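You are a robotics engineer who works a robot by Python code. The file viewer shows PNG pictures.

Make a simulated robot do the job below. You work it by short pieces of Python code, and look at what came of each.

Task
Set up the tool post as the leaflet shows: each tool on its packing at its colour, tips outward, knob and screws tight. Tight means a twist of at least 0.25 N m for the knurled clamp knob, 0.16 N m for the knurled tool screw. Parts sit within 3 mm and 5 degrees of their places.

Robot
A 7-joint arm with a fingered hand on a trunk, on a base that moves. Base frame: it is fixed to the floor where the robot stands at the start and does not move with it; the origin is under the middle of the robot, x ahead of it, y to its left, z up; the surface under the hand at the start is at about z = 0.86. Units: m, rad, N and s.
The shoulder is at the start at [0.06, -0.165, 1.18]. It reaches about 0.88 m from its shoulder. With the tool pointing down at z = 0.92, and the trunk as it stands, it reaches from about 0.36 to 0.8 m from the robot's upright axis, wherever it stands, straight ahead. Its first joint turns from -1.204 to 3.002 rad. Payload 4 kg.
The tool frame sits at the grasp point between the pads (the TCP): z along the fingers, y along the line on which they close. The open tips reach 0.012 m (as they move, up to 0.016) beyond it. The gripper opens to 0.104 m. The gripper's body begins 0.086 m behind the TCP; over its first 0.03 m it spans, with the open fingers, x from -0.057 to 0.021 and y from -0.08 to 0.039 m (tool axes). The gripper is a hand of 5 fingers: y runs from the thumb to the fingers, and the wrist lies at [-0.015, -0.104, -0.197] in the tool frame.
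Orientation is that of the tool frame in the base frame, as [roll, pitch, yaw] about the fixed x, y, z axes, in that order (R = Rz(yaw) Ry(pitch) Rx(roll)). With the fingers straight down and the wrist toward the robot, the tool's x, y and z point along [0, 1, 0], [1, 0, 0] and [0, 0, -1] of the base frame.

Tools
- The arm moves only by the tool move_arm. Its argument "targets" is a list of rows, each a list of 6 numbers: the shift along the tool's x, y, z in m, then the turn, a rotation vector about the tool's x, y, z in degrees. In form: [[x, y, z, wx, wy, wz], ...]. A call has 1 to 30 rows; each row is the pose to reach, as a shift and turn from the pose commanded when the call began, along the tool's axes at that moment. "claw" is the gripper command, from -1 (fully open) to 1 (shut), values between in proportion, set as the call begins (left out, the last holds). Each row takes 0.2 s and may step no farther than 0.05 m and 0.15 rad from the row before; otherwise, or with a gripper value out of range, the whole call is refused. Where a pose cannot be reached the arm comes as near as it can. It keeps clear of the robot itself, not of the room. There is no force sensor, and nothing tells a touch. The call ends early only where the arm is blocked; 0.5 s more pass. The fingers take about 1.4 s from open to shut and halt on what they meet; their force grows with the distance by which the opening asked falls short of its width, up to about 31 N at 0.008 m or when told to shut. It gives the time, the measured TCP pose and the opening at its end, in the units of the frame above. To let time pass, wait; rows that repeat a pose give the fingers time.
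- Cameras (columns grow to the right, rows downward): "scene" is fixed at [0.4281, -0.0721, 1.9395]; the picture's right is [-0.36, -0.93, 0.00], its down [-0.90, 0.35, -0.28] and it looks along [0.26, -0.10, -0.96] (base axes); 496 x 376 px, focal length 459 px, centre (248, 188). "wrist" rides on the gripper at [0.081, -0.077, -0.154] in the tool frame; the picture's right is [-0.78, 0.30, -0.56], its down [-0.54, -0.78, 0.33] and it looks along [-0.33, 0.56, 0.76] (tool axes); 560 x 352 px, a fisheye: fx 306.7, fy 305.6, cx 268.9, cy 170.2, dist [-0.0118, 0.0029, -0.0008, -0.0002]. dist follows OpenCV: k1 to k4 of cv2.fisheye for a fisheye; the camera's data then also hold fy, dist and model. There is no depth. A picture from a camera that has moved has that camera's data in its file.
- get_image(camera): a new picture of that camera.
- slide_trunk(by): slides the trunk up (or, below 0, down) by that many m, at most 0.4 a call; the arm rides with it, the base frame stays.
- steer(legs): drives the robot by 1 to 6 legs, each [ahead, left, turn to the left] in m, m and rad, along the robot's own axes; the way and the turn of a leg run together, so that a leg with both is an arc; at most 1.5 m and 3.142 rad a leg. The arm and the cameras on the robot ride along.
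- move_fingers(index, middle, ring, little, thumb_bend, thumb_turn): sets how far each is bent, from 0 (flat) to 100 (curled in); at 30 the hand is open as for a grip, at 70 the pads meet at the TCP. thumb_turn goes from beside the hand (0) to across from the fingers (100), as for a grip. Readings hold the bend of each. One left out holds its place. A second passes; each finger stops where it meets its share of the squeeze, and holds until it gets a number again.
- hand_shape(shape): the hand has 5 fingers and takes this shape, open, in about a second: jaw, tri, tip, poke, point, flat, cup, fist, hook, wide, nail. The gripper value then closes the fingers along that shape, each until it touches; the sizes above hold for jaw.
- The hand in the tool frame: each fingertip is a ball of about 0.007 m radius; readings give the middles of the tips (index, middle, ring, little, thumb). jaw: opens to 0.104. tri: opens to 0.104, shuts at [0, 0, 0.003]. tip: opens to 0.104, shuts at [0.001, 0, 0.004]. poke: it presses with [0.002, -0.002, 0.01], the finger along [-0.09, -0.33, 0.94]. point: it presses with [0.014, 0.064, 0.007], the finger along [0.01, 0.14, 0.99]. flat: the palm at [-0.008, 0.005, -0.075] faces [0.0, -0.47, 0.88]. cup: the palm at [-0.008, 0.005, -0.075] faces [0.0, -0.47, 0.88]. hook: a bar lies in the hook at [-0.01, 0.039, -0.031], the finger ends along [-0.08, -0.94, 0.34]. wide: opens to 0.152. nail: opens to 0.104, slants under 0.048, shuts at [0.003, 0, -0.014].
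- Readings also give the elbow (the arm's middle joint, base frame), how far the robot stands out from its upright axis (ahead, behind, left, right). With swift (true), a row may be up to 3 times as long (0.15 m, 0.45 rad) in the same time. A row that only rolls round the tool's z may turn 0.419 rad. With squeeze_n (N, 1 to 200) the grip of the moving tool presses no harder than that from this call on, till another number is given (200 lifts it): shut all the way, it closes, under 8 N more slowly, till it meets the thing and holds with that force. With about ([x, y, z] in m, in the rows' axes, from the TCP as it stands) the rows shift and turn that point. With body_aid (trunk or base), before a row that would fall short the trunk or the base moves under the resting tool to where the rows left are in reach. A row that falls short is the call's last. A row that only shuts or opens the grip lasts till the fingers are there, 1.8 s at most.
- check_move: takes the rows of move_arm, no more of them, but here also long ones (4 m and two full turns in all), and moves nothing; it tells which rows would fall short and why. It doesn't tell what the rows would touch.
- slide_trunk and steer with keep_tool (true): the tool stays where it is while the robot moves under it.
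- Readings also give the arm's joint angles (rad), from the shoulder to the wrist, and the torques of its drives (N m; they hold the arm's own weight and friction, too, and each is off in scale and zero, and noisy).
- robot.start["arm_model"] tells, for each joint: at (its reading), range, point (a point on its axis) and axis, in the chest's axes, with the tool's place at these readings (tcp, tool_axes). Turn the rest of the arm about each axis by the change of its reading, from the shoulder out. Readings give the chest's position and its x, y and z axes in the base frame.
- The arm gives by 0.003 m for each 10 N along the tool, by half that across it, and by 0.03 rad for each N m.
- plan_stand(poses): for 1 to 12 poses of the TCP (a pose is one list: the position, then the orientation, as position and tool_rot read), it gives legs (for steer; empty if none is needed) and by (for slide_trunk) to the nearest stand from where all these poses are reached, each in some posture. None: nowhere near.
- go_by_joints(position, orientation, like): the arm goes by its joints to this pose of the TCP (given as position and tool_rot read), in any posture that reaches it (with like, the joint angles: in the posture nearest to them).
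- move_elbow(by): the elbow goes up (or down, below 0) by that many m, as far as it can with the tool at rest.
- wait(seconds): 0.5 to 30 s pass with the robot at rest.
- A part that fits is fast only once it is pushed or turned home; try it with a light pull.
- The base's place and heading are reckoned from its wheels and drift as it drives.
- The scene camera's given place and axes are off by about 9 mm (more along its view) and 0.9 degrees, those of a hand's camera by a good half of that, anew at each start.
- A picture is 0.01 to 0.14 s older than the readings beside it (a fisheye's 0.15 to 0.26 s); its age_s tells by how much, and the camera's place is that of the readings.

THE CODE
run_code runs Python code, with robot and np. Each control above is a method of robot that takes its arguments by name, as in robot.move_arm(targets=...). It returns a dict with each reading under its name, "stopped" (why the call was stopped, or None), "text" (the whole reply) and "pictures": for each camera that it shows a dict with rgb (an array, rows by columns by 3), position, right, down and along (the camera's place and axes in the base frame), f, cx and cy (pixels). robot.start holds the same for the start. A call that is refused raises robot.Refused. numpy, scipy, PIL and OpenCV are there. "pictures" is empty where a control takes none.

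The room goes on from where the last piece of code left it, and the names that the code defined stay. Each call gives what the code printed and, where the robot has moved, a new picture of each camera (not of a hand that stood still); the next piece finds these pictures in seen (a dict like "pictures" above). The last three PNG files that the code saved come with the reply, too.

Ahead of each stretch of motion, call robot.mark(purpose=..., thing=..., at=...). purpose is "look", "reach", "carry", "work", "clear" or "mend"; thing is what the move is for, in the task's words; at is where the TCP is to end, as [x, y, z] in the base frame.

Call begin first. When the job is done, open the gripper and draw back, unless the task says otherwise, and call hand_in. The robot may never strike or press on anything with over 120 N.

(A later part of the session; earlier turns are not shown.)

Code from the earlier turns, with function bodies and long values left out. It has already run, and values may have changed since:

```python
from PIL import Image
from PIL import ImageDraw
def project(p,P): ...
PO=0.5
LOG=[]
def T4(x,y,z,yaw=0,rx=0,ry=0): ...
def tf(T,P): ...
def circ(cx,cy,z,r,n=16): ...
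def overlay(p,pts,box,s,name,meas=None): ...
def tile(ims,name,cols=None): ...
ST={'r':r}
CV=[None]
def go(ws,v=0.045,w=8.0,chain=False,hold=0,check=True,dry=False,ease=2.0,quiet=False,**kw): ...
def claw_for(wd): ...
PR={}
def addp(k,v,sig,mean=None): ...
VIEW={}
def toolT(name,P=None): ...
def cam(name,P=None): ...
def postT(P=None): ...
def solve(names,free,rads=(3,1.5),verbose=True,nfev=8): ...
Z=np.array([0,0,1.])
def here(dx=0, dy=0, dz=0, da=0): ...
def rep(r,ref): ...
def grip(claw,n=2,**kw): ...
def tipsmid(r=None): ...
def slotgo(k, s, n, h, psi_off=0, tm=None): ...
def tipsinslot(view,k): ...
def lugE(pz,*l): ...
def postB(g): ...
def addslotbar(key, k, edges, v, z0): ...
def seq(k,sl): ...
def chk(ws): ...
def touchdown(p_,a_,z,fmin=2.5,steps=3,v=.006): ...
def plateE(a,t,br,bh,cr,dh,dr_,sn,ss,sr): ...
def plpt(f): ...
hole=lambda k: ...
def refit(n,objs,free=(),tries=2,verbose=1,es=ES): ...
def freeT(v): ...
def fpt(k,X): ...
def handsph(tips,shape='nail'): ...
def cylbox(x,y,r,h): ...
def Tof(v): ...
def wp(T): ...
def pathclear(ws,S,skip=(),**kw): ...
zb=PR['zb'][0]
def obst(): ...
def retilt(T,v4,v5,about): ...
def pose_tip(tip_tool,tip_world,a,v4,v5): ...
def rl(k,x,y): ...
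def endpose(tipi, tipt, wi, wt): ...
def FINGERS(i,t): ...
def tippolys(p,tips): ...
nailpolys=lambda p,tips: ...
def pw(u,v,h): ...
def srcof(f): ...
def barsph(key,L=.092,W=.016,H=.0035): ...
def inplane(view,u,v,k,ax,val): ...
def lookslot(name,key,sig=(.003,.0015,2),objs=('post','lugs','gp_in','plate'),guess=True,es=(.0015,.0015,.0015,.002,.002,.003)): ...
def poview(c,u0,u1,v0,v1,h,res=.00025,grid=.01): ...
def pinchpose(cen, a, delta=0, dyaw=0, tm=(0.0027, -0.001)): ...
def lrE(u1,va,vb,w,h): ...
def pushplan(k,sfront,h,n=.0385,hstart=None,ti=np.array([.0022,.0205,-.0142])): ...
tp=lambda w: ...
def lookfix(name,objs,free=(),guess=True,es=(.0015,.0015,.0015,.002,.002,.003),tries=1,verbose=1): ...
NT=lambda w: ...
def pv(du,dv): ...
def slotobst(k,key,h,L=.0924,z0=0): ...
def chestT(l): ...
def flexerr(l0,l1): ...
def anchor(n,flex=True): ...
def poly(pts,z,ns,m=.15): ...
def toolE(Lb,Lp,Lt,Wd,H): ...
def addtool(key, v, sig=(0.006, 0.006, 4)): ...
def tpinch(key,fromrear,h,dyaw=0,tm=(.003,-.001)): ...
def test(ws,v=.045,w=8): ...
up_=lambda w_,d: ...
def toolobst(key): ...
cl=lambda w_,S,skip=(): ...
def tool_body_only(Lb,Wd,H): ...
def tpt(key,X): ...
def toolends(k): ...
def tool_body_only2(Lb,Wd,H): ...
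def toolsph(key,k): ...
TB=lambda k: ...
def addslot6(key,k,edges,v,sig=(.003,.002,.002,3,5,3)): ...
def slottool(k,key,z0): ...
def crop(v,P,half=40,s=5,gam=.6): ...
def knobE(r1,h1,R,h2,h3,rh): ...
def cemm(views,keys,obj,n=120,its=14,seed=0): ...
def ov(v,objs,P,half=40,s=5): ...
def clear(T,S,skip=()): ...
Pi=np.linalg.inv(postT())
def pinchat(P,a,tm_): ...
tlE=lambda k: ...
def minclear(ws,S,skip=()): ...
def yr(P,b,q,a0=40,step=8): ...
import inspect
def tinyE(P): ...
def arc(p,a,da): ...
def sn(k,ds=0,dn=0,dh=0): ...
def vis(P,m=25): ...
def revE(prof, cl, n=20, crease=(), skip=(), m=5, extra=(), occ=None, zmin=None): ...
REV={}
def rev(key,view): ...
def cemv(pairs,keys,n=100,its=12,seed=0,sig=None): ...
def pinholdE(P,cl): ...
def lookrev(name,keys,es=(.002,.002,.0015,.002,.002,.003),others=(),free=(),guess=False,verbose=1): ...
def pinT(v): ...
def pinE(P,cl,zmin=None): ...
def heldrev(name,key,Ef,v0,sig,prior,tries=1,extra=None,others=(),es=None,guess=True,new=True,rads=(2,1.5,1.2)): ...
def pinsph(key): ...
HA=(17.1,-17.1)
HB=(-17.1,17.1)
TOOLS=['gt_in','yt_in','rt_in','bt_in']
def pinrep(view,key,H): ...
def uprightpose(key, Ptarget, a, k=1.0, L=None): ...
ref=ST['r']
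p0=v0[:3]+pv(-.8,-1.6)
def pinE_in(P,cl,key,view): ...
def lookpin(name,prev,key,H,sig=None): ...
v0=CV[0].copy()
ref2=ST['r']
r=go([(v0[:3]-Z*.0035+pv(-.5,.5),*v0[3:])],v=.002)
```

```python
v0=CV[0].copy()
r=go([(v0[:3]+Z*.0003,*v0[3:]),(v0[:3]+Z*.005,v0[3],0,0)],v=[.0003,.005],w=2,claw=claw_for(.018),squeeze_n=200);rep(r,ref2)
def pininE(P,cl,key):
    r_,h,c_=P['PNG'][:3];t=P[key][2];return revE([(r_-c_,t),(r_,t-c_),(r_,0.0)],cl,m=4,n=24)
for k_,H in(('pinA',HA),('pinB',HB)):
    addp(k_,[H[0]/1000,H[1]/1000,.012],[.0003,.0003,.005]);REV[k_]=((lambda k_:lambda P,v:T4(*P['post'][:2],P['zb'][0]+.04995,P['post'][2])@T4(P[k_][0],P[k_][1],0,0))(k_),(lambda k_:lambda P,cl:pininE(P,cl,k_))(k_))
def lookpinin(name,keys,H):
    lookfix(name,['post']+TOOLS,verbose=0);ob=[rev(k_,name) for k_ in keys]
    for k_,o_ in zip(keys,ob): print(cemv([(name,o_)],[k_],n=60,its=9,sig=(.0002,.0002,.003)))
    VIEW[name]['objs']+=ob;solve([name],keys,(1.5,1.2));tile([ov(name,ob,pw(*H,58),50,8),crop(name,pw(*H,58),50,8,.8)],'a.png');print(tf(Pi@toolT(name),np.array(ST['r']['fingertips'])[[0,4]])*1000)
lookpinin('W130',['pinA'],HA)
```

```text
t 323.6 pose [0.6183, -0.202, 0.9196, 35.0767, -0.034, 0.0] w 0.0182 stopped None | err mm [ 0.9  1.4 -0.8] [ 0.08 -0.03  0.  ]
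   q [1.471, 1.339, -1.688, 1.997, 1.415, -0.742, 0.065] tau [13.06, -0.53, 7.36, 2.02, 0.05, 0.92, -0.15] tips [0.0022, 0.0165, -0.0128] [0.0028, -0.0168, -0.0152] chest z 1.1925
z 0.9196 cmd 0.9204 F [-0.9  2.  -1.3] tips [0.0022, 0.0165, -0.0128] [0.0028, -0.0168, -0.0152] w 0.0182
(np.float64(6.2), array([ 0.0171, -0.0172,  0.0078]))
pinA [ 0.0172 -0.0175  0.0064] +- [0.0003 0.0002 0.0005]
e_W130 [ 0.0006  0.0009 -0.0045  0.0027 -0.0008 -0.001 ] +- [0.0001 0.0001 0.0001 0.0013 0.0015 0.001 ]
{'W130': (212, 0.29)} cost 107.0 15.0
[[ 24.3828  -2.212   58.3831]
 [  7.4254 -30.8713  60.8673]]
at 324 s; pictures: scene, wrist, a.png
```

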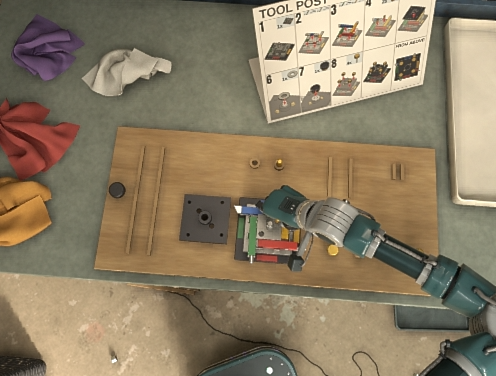

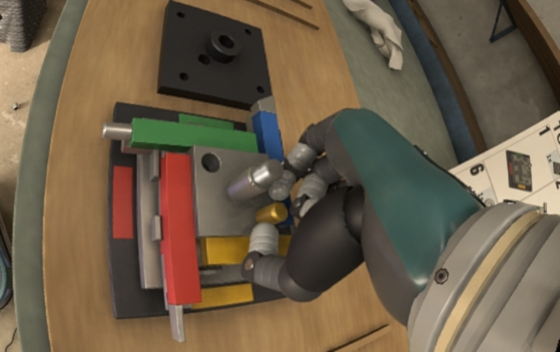

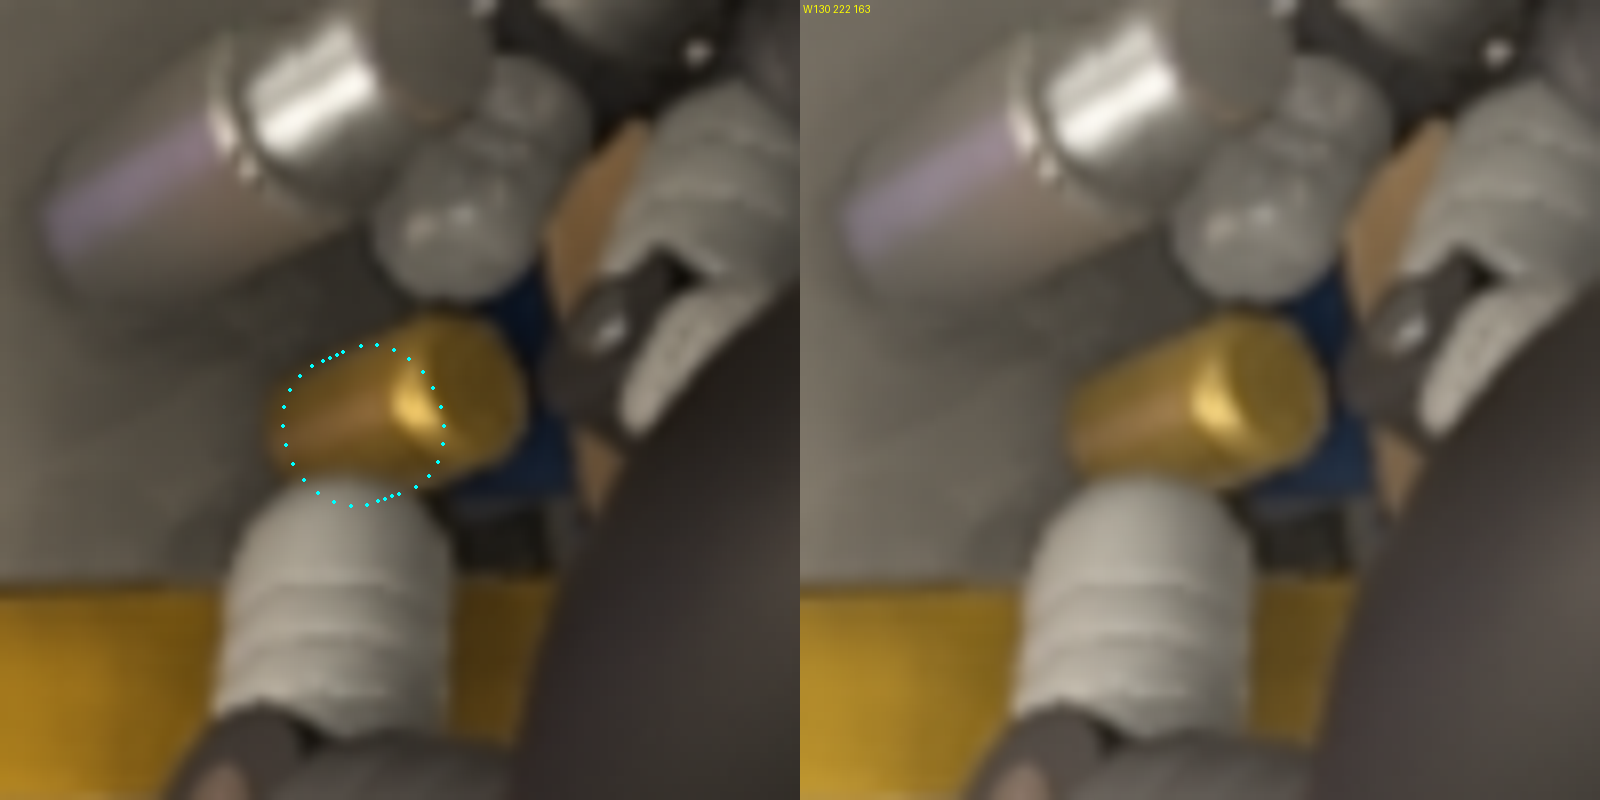

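```python
addp('pinA',[.0171,-.0171,.015],[.0003,.0003,.003]);solve(['W130'],['pinA'],(2,1.5,1.2))
ims=[ov('W130',['pinA@W130'],pw(*HA,58),40,5)]
for v_ in('W115','W116','W117','W120'): ims.append(crop(v_,pw(*HA,50),20,10,.35))
for v_ in('W129','W130','W127'): ims.append(crop(v_,pw(*HB,50),20,10,.35))
tile(ims,'a.png',4)
```

```text
pinA [ 0.0172 -0.0176  0.016 ] +- [0.0003 0.0002 0.0018]
e_W130 [ 0.0006  0.0009 -0.0045  0.0028 -0.0006 -0.001 ] +- [0.0001 0.0001 0.0001 0.0013 0.0015 0.001 ]
{'W130': (206, 0.28)} cost 103.4 14.4
at 324 s; pictures: a.png
```

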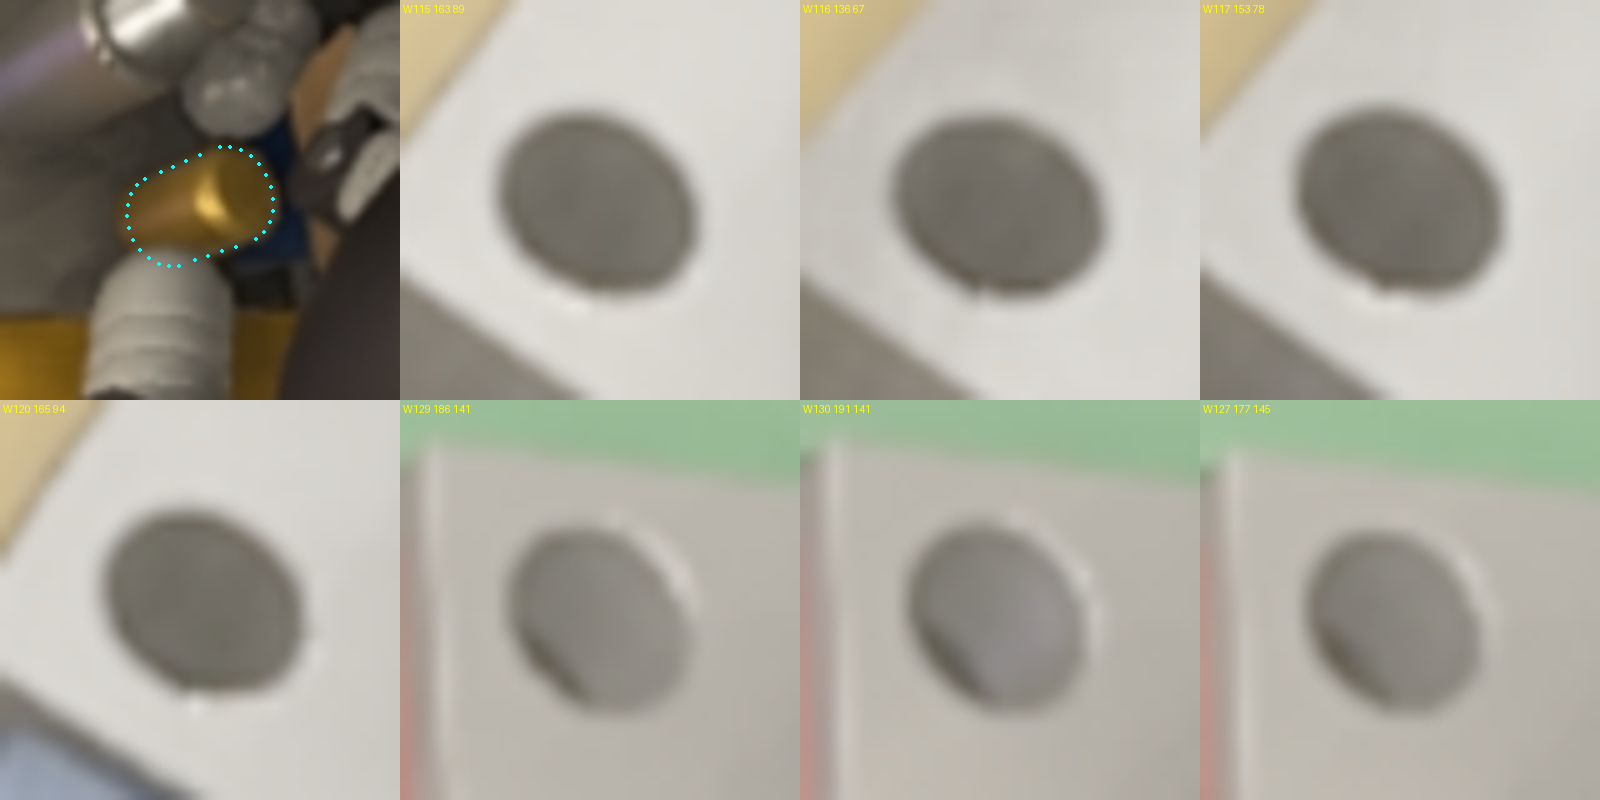

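```python
ims=[]
for v_ in('W125','W126','W127','W130'):
    c=cam(v_);C0=pw(*HB,49.95);uv=project(c,C0);u0,v0_=int(uv[0]-14),int(uv[1]-14);s_=14
    im=crop(v_,C0,14,s_,.5);a_=np.array(im).astype(float);lo,hi=np.percentile(a_,[1,60]);im=Image.fromarray(np.clip((a_-lo)/(hi-lo)*255,0,255).astype(np.uint8));d_=ImageDraw.Draw(im)
    for dep,col in((0,'cyan'),(16,'red'),(19,'lime'),(22,'blue')):
        P=tf(postT(),circ(HB[0]/1000,HB[1]/1000,.04995-dep/1000,.0062,24)[0])
        for q_ in project(c,P): x_,y_=(q_[0]-u0+.5-PO)*s_,(q_[1]-v0_+.5-PO)*s_;d_.ellipse([x_-2,y_-2,x_+2,y_+2],fill=col)
    ims.append(im)
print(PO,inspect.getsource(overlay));tile(ims,'a.png',4)
```

```text
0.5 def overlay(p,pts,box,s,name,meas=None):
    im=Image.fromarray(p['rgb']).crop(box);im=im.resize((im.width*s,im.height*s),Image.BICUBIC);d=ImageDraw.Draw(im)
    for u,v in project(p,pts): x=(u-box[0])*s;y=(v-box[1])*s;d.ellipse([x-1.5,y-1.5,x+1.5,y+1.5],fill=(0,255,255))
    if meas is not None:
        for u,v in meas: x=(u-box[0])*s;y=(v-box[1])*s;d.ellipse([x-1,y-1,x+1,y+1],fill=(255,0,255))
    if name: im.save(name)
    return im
at 324 s; pictures: a.png
```

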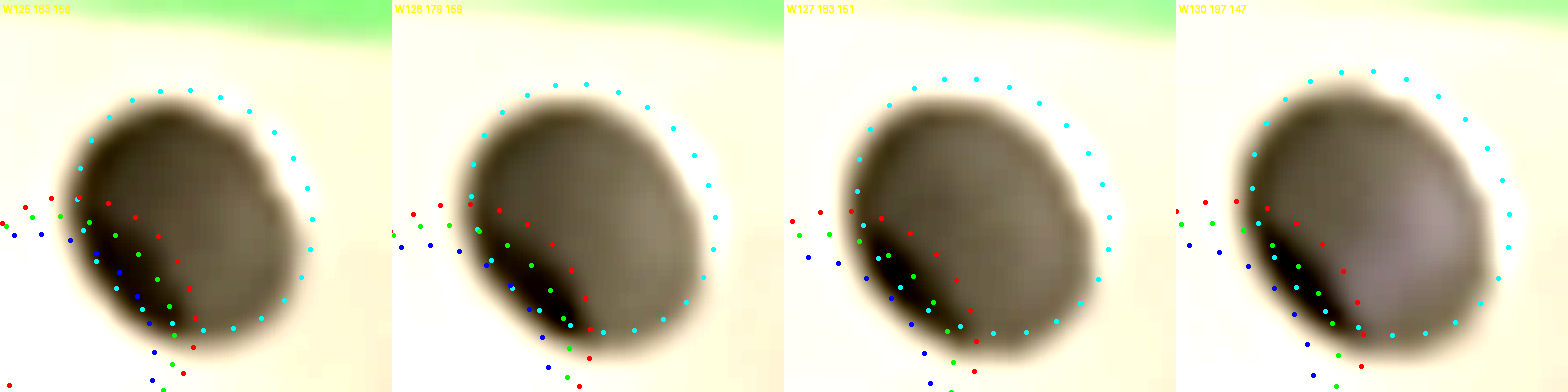

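```python
anchor('W130');ref=ST['r']
g=pinchat(pw(*HA,63.3),35,np.array([.0029,-.0012,-.0143]));print(g,CV[0])
r=go([g],v=.004)
ref=r
r=grip(1,3,squeeze_n=24)
r=go([here(dz=-.007)],v=.003);rep(r,ref)
lookpinin('W131',['pinA'],HA) if 0 else None
lookfix('W131',['post']+TOOLS,verbose=0);VIEW['W131']['objs']+=[rev('pinA','W131')];solve(['W131'],['pinA'],(2,1.5,1.2))
print(tf(Pi@toolT('W131'),np.array(ST['r']['fingertips'])[[0,4]])*1000)
tile([ov('W131',['pinA@W131'],pw(*HA,58),50,8),crop('W131',pw(*HA,58),50,8,.8)],'a.png')
```

```text
(array([ 0.618 , -0.2021,  0.9185]), 35) [ 0.6165 -0.2021  0.915  35.1486  0.1564 -0.0304]
t 324.4 pose [0.6198, -0.2007, 0.9186, 35.0767, -0.034, 0.0] w 0.0182 stopped None | err mm [1.8 1.4 0.1] [ 0.08 -0.03  0.  ]
   q [1.468, 1.33, -1.688, 1.986, 1.417, -0.738, 0.061] tau [13.48, -0.38, 7.4, 2.36, 0.01, 0.92, -0.1] tips [0.0022, 0.0165, -0.0128] [0.0028, -0.0168, -0.0152] chest z 1.1925
t 326.1 pose [0.6196, -0.201, 0.919, 35.0767, -0.0913, -0.0] w 0.0051 stopped None | err mm [1.6 1.1 0.5] [ 0.08 -0.09 -0.  ]
   q [1.468, 1.332, -1.686, 1.986, 1.419, -0.738, 0.061] tau [12.86, -0.94, 7.14, 2.63, 0.05, 1.3, -0.1] tips [0.0048, 0.0097, -0.0133] [0.0016, -0.0125, -0.0154] chest z 1.1925
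t 327.3 pose [0.6197, -0.2012, 0.9181, 35.0194, -0.435, 0.0] w 0.0055 stopped None | err mm [1.7 0.9 6.6] [ 0.02 -0.44  0.  ]
   q [1.461, 1.328, -1.686, 1.981, 1.417, -0.73, 0.058] tau [7.26, -1.99, 3.97, 1.9, -0.03, 0.53, -0.18] tips [0.0048, 0.0097, -0.0133] [0.0024, -0.0129, -0.0151] chest z 1.1915
z 0.9181 cmd 0.9115 F [-3.8 -3.  12.6] tips [0.0048, 0.0097, -0.0133] [0.0024, -0.0129, -0.0151] w 0.0055
pinA [ 0.0171 -0.0172  0.015 ] +- [0.0003 0.0002 0.003 ]
e_W131 [-0.0001  0.0007 -0.0025  0.0025  0.0002 -0.0009] +- [0.0001 0.0001 0.0001 0.0012 0.0015 0.001 ]
{'W131': (200, 0.3)} cost 99.8 4.8
[[ 21.5681  -6.2102  58.6444]
 [ 12.4725 -27.0448  60.3527]]
at 327 s; pictures: scene, wrist, a.png
```

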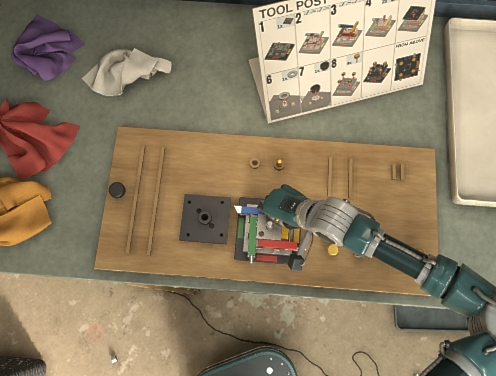

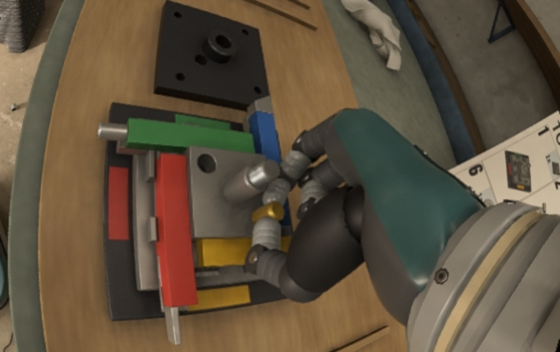

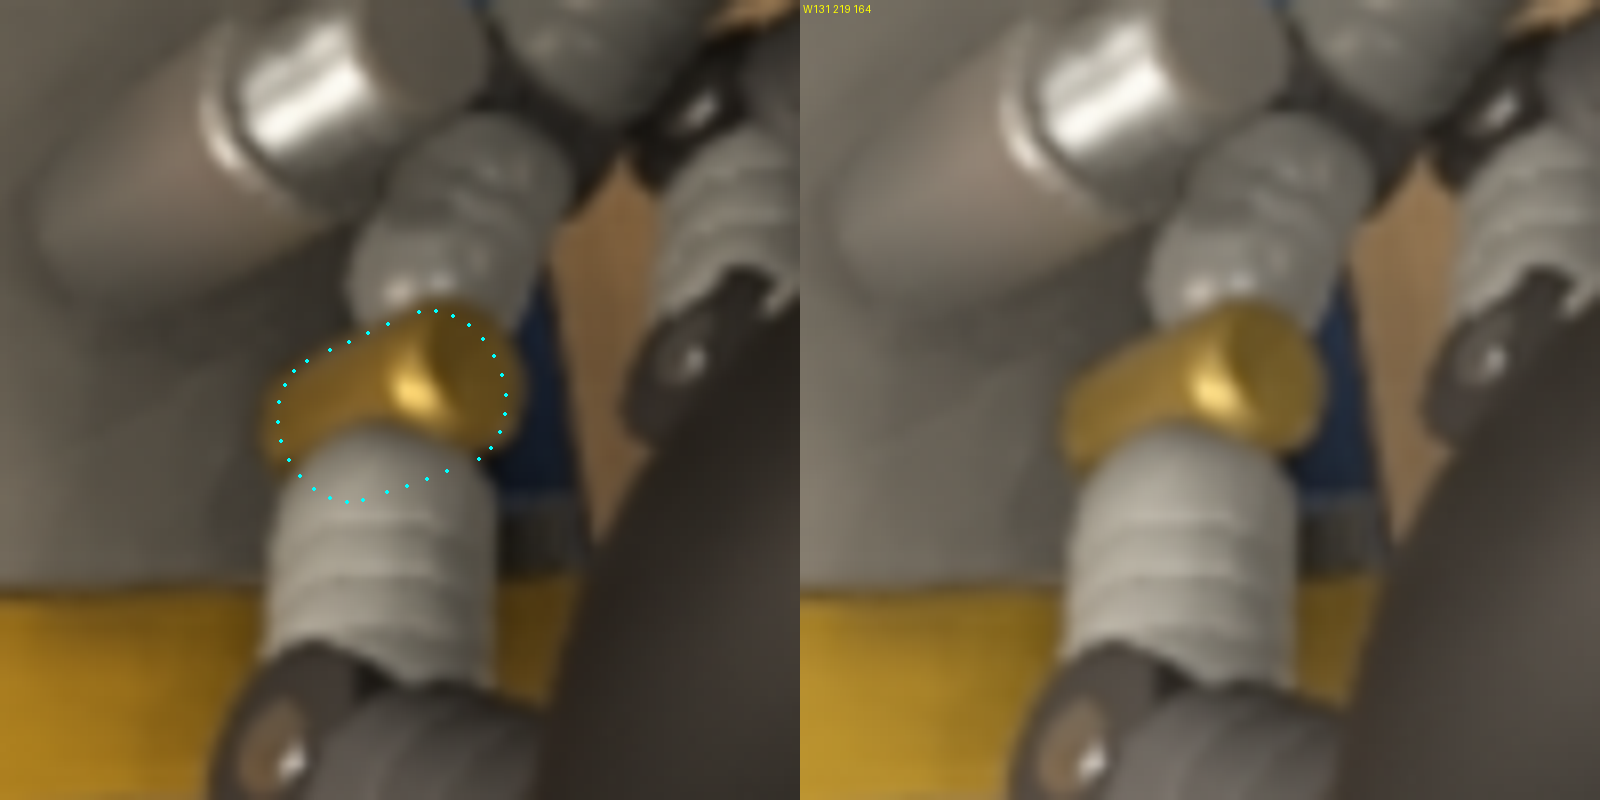

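```python
fe=flexerr(LOG[-2],LOG[-1]);print(fe*1000)
r=go([(g[0]+fe+Z*.0035,35)],v=.004);rep(r,ref)
lookfix('W132',['post']+TOOLS,verbose=0);PR['pinA'][2]=.0175;VIEW['W132']['objs']+=[rev('pinA','W132')];solve(['W132'],['pinA'],(2,1.5,1.2))
print(tf(Pi@toolT('W132'),np.array(ST['r']['fingertips'])[[0,4]])*1000)
tile([crop('W131',pw(*HA,58),50,8,.8),crop('W132',pw(*HA,58),50,8,.8)],'a.png')
```

```text
[ 0.7153 -0.9584  0.887 ]
t 328.2 pose [0.6196, -0.2025, 0.9184, 35.0767, 0.3777, 0.0] w 0.0051 stopped None | err mm [ 0.9  0.5 -4.5] [0.08 0.38 0.  ]
   q [1.464, 1.326, -1.682, 1.979, 1.426, -0.749, 0.052] tau [12.91, 0.09, 7.05, 2.15, -0.04, 0.92, -0.19] tips [0.0048, 0.0097, -0.0133] [0.0024, -0.0129, -0.0151] chest z 1.1918
z 0.9184 cmd 0.9229 F [-0.5  0.3  1. ] tips [0.0048, 0.0097, -0.0133] [0.0024, -0.0129, -0.0151] w 0.0051
pinA [ 0.0169 -0.0171  0.015 ] +- [0.0002 0.0002 0.003 ]
e_W132 [ 0.0007  0.0005 -0.003   0.0017  0.0004  0.0011] +- [0.0001 0.0001 0.0001 0.0013 0.0015 0.001 ]
{'W132': (200, 0.31)} cost 108.1 5.7
[[ 21.8463  -6.008   58.6828]
 [ 12.8067 -26.8445  60.661 ]]
at 328 s; pictures: scene, wrist, a.png
```

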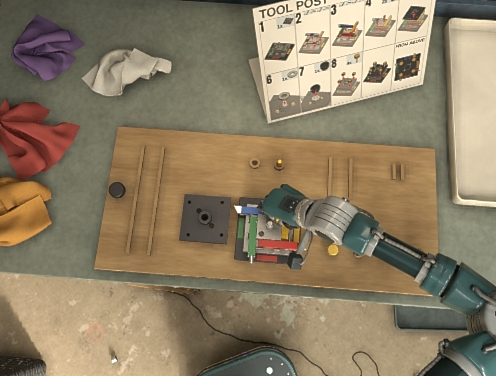

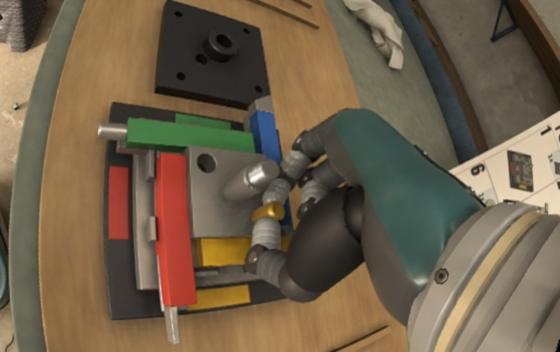

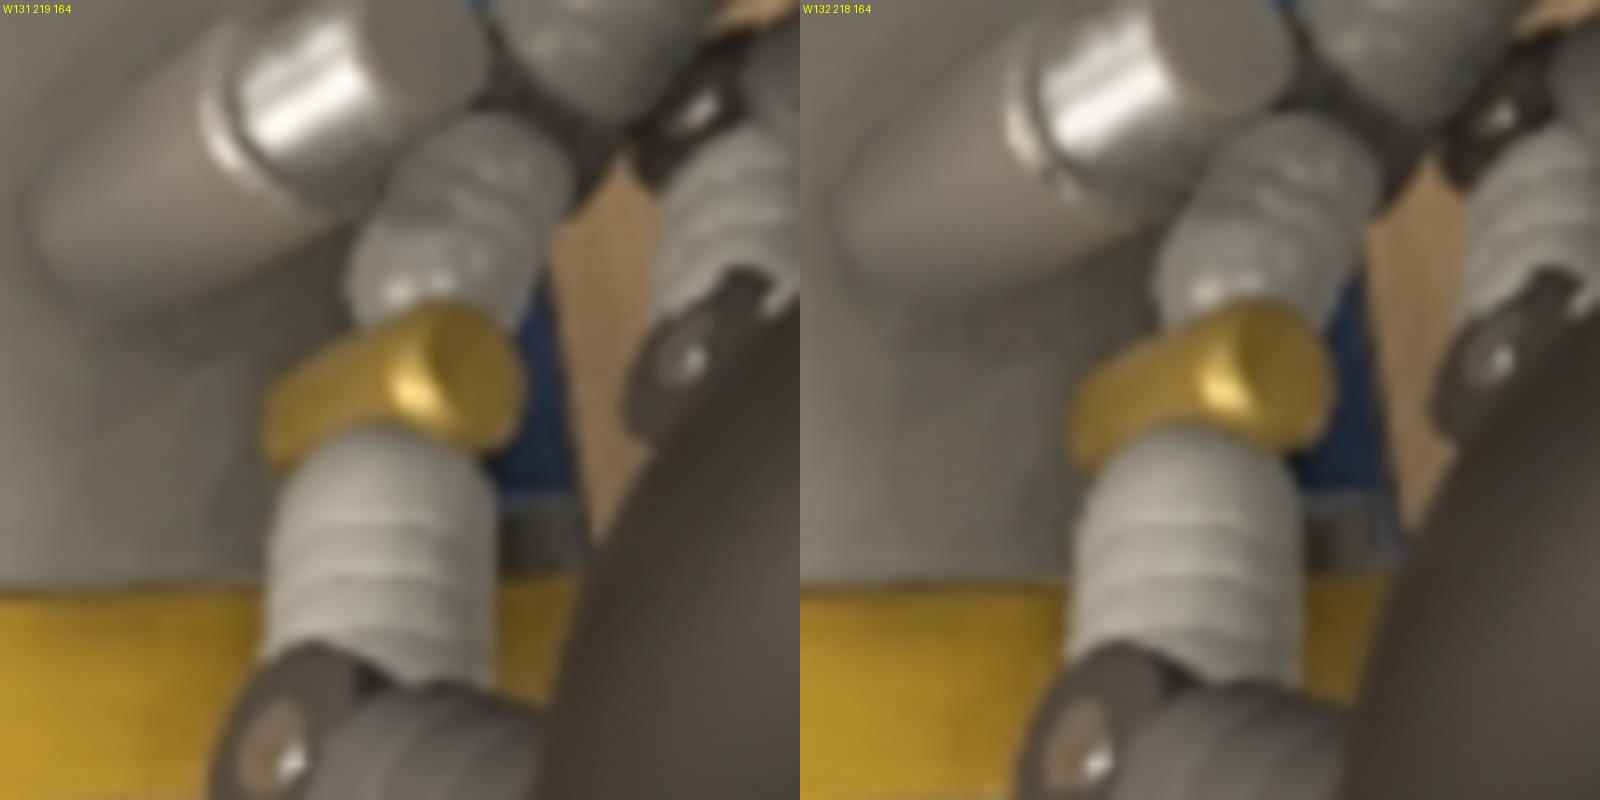

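```python
r=go([here(dz=.003)],v=.003);rep(r,ref)
lookfix('W133',['post']+TOOLS,verbose=1)
print(tf(Pi@toolT('W133'),np.array(ST['r']['fingertips'])[[0,4]])*1000)
tile([crop('W132',pw(*HA,58),50,8,.8),crop('W133',pw(*HA,58),50,8,.8)],'a.png')
```

```text
t 329.3 pose [0.6217, -0.2021, 0.9248, 35.0187, 0.4923, -0.1719] w 0.0045 stopped None | err mm [ 3.   0.9 -1.1] [ 0.02  0.49 -0.17]
   q [1.475, 1.33, -1.672, 1.986, 1.433, -0.766, 0.056] tau [13.75, -0.45, 7.45, 2.28, -0.04, 1.04, -0.13] tips [0.0048, 0.0097, -0.0133] [0.0024, -0.0129, -0.0151] chest z 1.1923
z 0.9248 cmd 0.9259 F [-0.7 -0.1  0.1] tips [0.0048, 0.0097, -0.0133] [0.0024, -0.0129, -0.0151] w 0.0045
e_W133 [ 0.0005  0.0002 -0.0037  0.0035 -0.0009 -0.0005] +- [0.0001 0.0001 0.0001 0.0014 0.0016 0.001 ]
{'W133': (186, 0.33)} cost 99.4 9.8
[[ 22.2603  -6.3198  64.4036]
 [ 13.1994 -27.1398  66.4372]]
at 329 s; pictures: scene, wrist, a.png
```

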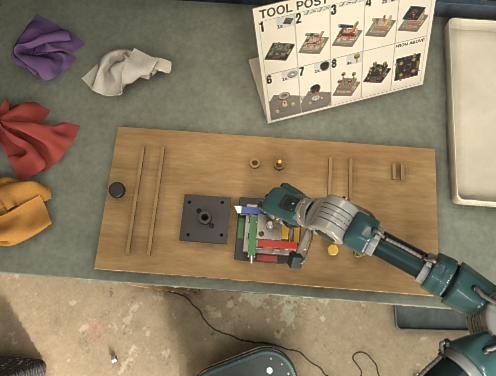

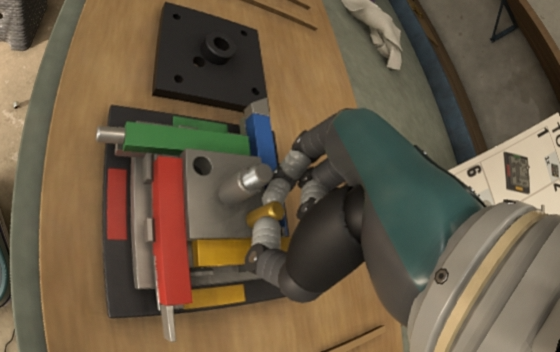

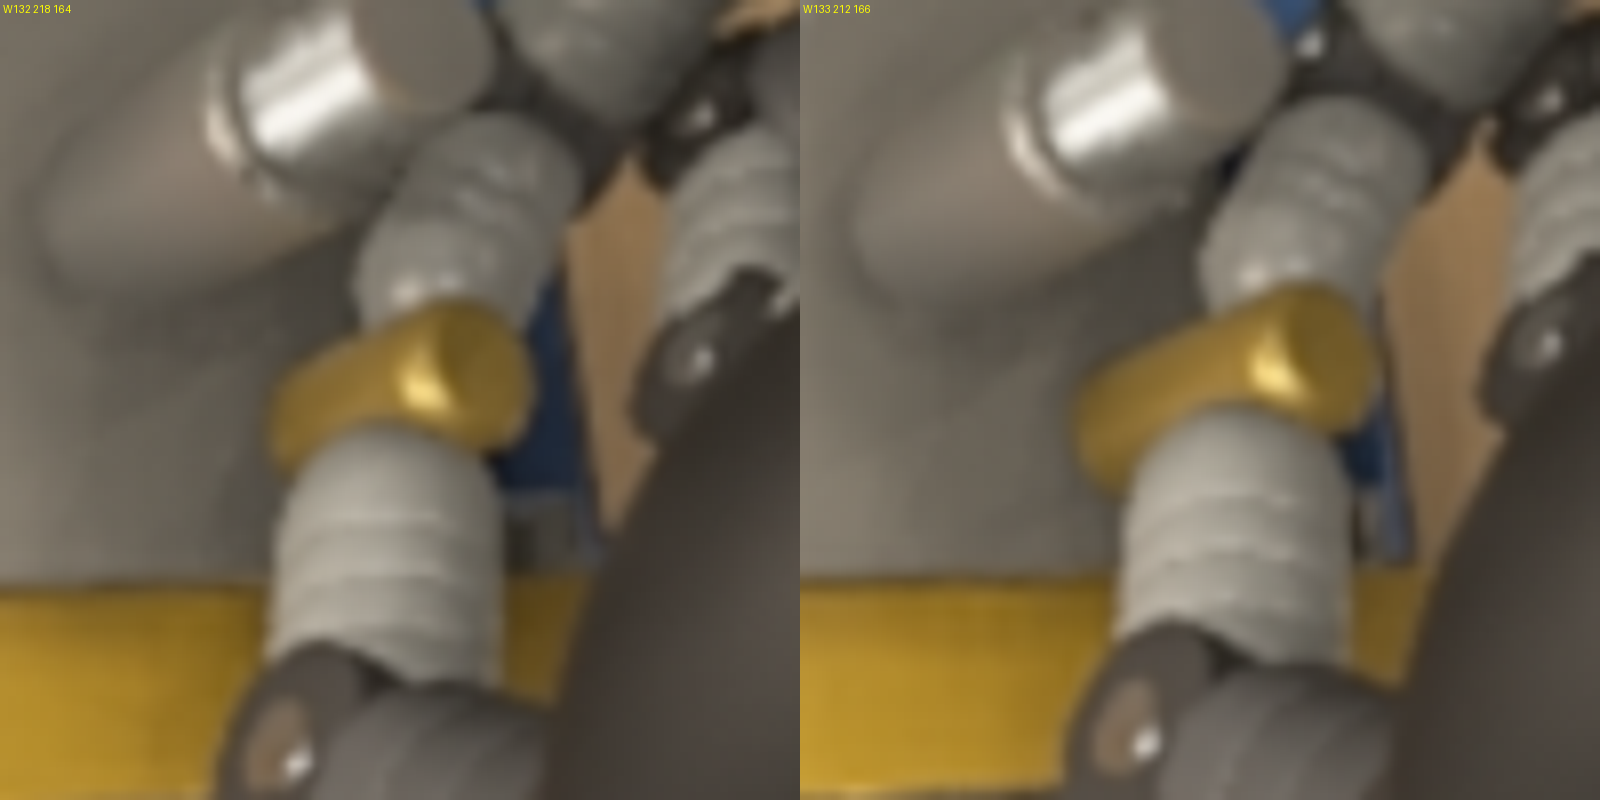

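```python
L0=np.array([.87,-.34,.90])
out=[]
for v_ in VIEW:
    if VIEW[v_]['p'].get('model')!='fisheye': continue
    c=cam(v_);uv=project(c,L0);d=np.linalg.norm(c['position']-L0)
    if 10<uv[0]<550 and 10<uv[1]<342 and (L0-c['position'])@c['along']>0: out.append((round(d,3),v_,uv.round().astype(int).tolist()))
print(sorted(out)[:40])
```

```text
[(np.float64(0.247), 'W33', [194, 11]), (np.float64(0.257), 'W77', [362, 120]), (np.float64(0.27), 'W76', [367, 113]), (np.float64(0.278), 'W75', [359, 99]), (np.float64(0.278), 'W78', [332, 132]), (np.float64(0.287), 'W74', [345, 104]), (np.float64(0.333), 'W29', [239, 24]), (np.float64(0.354), 'W32', [364, 84]), (np.float64(0.359), 'W55', [448, 286]), (np.float64(0.362), 'W104', [434, 311]), (np.float64(0.37), 'W105', [439, 312]), (np.float64(0.387), 'W102', [438, 326]), (np.float64(0.388), 'W103', [439, 326]), (np.float64(0.388), 'W54', [437, 325]), (np.float64(0.389), 'W53', [437, 325]), (np.float64(0.39), 'W36', [456, 194]), (np.float64(0.393), 'W35', [450, 195]), (np.float64(0.393), 'W37', [448, 199]), (np.float64(0.394), 'W101', [432, 327]), (np.float64(0.398), 'W100', [427, 330]), (np.float64(0.398), 'W38', [441, 199]), (np.float64(0.402), 'W52', [417, 327]), (np.float64(0.41), 'W51', [406, 326]), (np.float64(0.431), 'W3', [367, 330]), (np.float64(0.435), 'W132', [436, 226]), (np.float64(0.436), 'W128', [431, 227]), (np.float64(0.436), 'W129', [433, 225]), (np.float64(0.436), 'W131', [435, 226]), (np.float64(0.437), 'W133', [432, 227]), (np.float64(0.438), 'W127', [426, 229]), (np.float64(0.438), 'W130', [436, 226]), (np.float64(0.443), 'W126', [421, 232]), (np.float64(0.449), 'W125', [421, 231]), (np.float64(0.454), 'W85', [376, 23]), (np.float64(0.456), 'W84', [374, 31]), (np.float64(0.464), 'W83', [366, 28]), (np.float64(0.466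), 'W86', [360, 38]), (np.float64(0.468), 'W90', [341, 13]), (np.float64(0.469), 'W89', [338, 13]), (np.float64(0.472), 'W40', [324, 10])]
at 329 s; pictures: none, as the robot has not moved
```

```python
def full(v_,box,s): return Image.fromarray(VIEW[v_]['p']['rgb']).crop(box).resize(((box[2]-box[0])*s,(box[3]-box[1])*s),Image.LANCZOS)
tile([full(v_,(0,0,560,352),1) for v_ in('W33','W77','W75','W78','W29','W32','W107','W108','W110')],'a.png',3)
full('W108',(320,0,560,210),7).save('b.png')
```

```text
at 329 s; pictures: a.png, b.png
```

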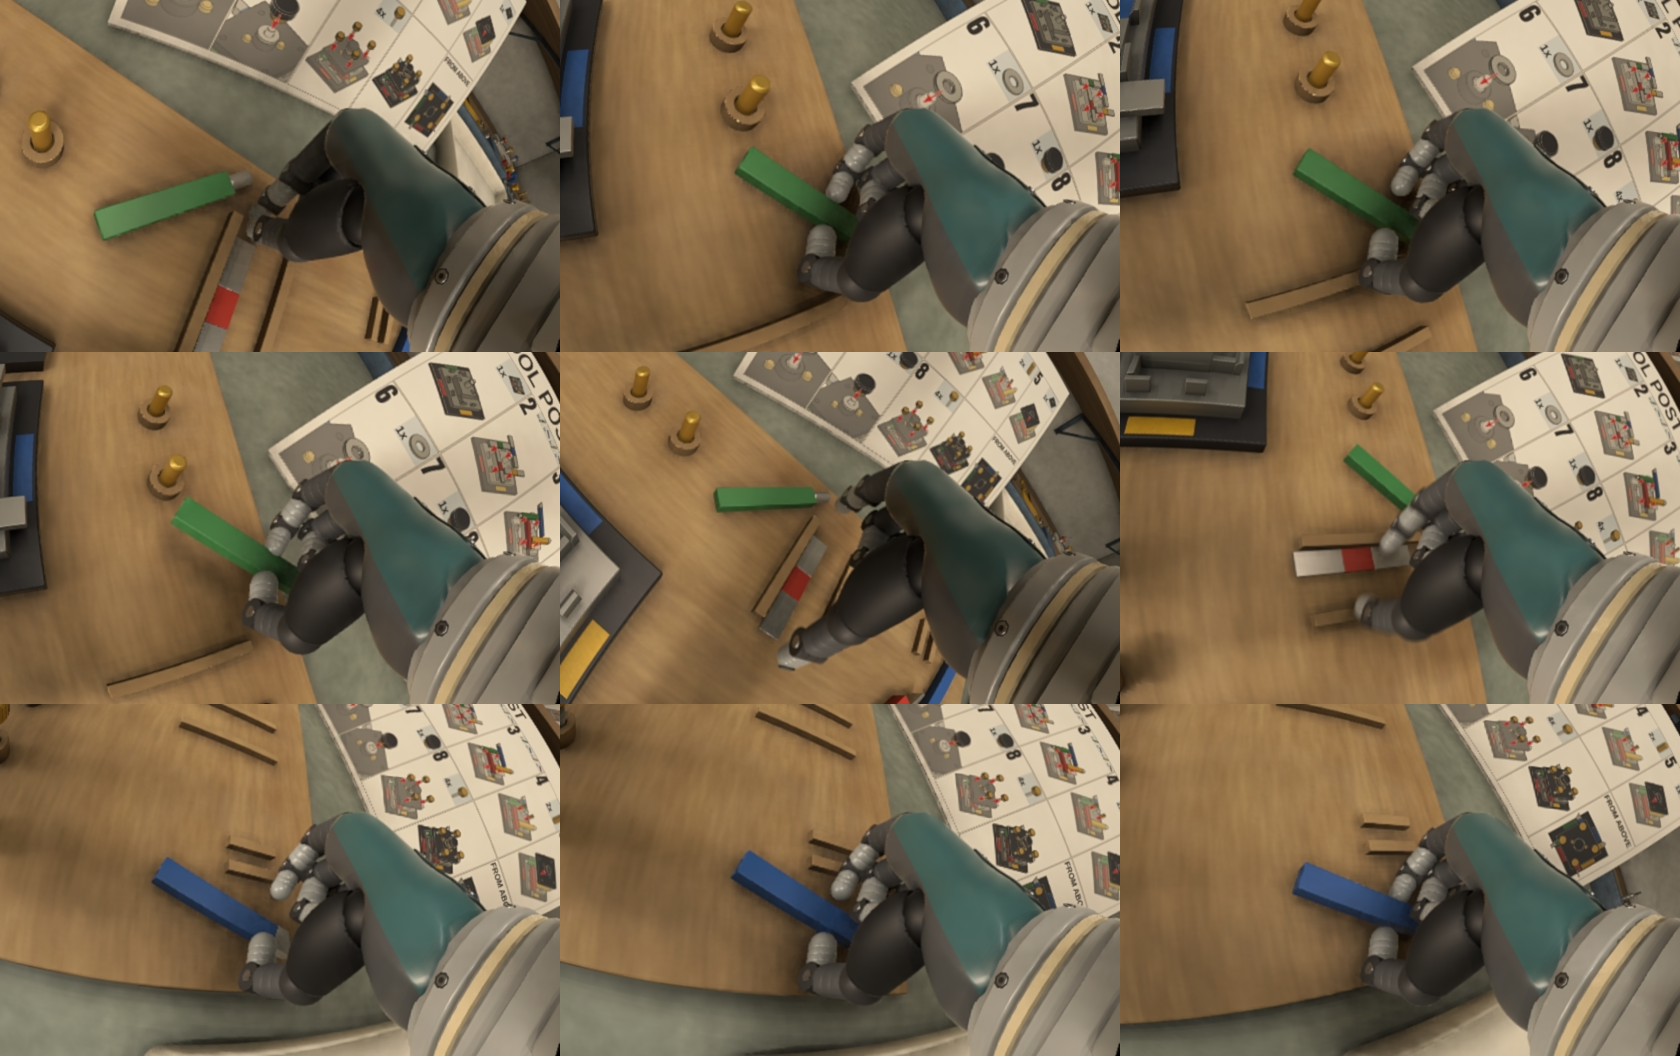

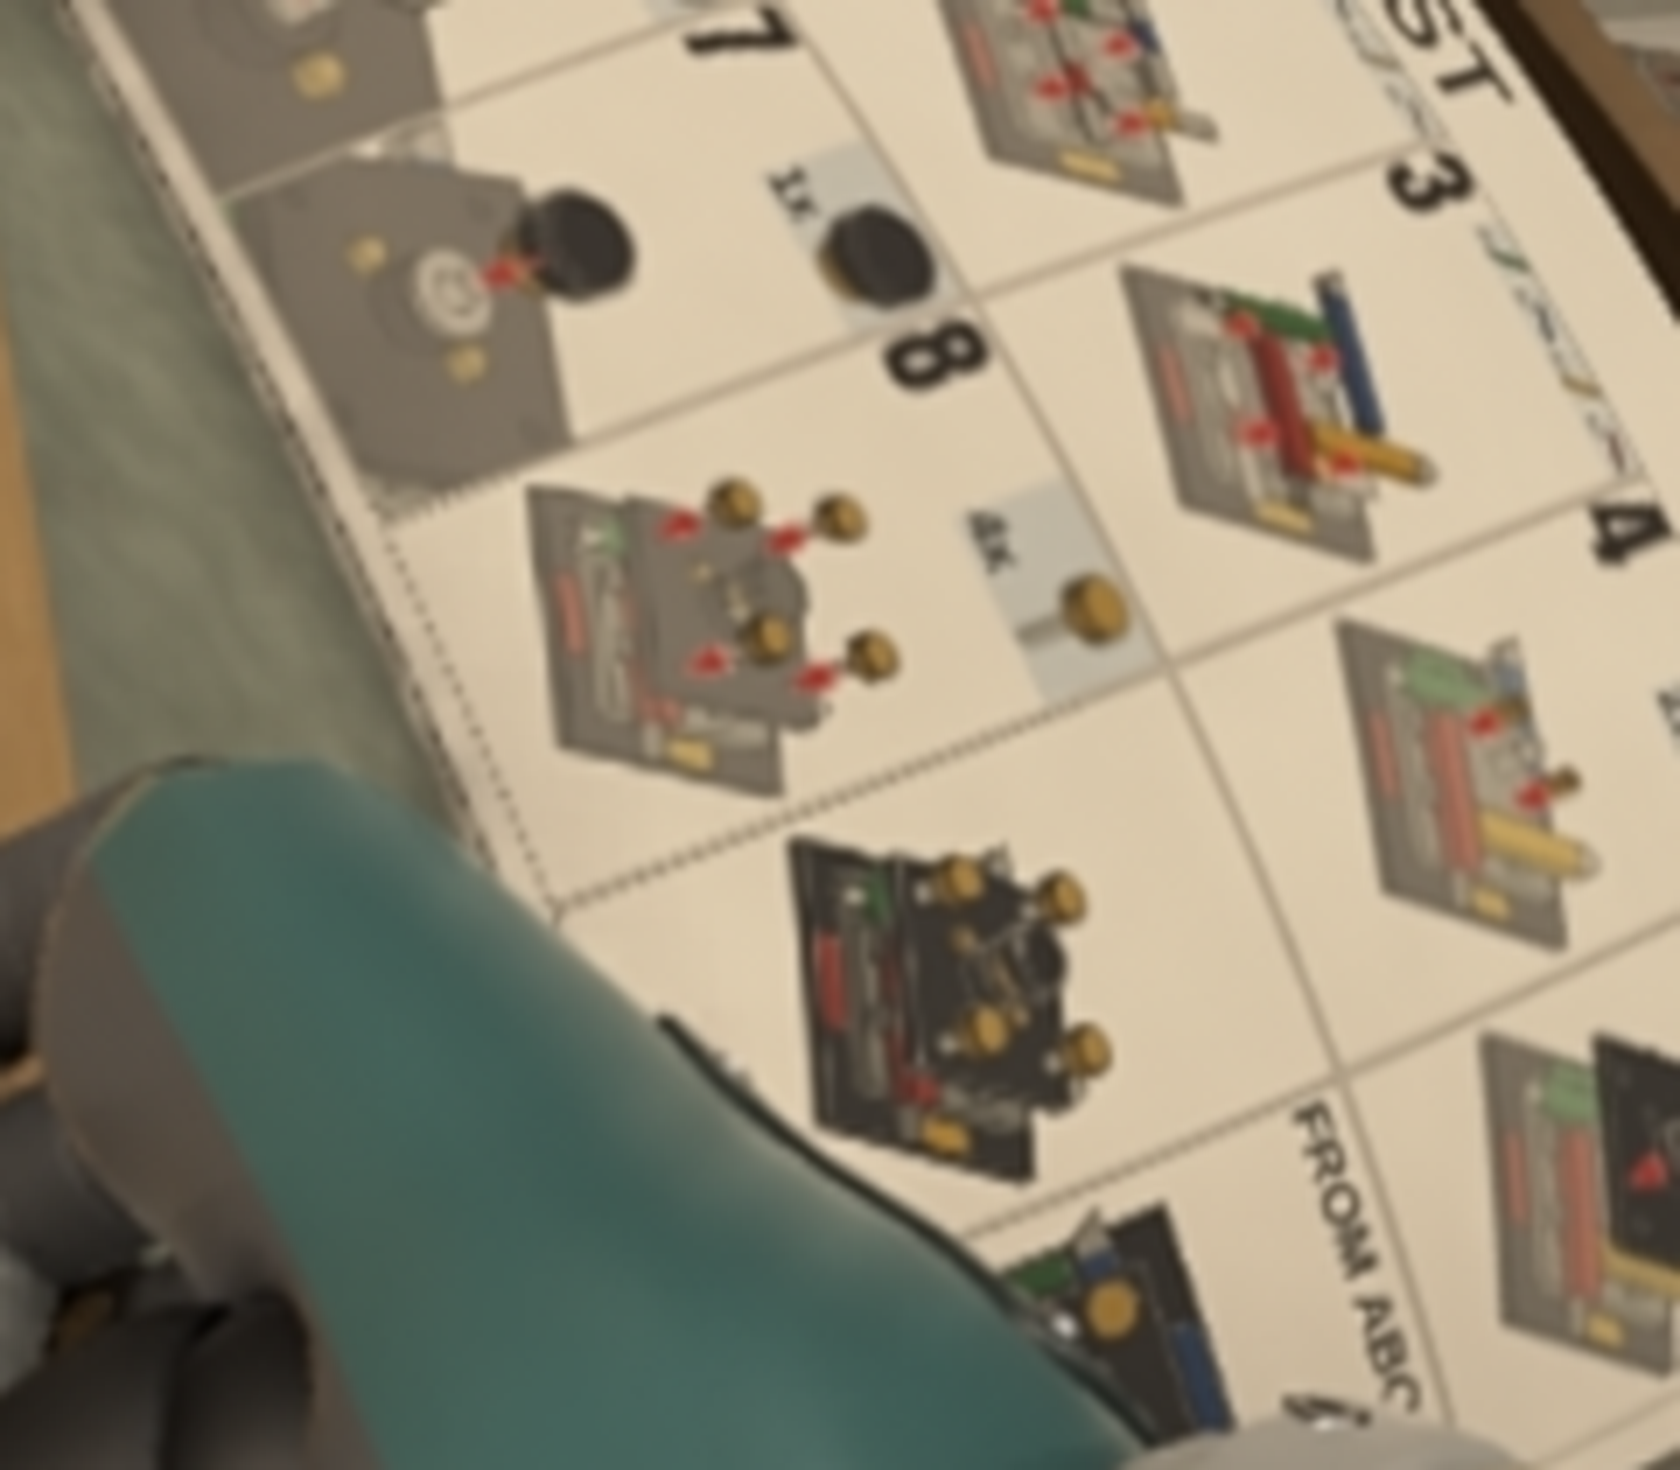

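```python
tile([full('W77',(290,10,440,140),6).rotate(0),full('W75',(290,0,440,130),6)],'a.png')
full('W33',(100,0,320,90),7).save('b.png')
```

```text
at 329 s; pictures: a.png, b.png
```

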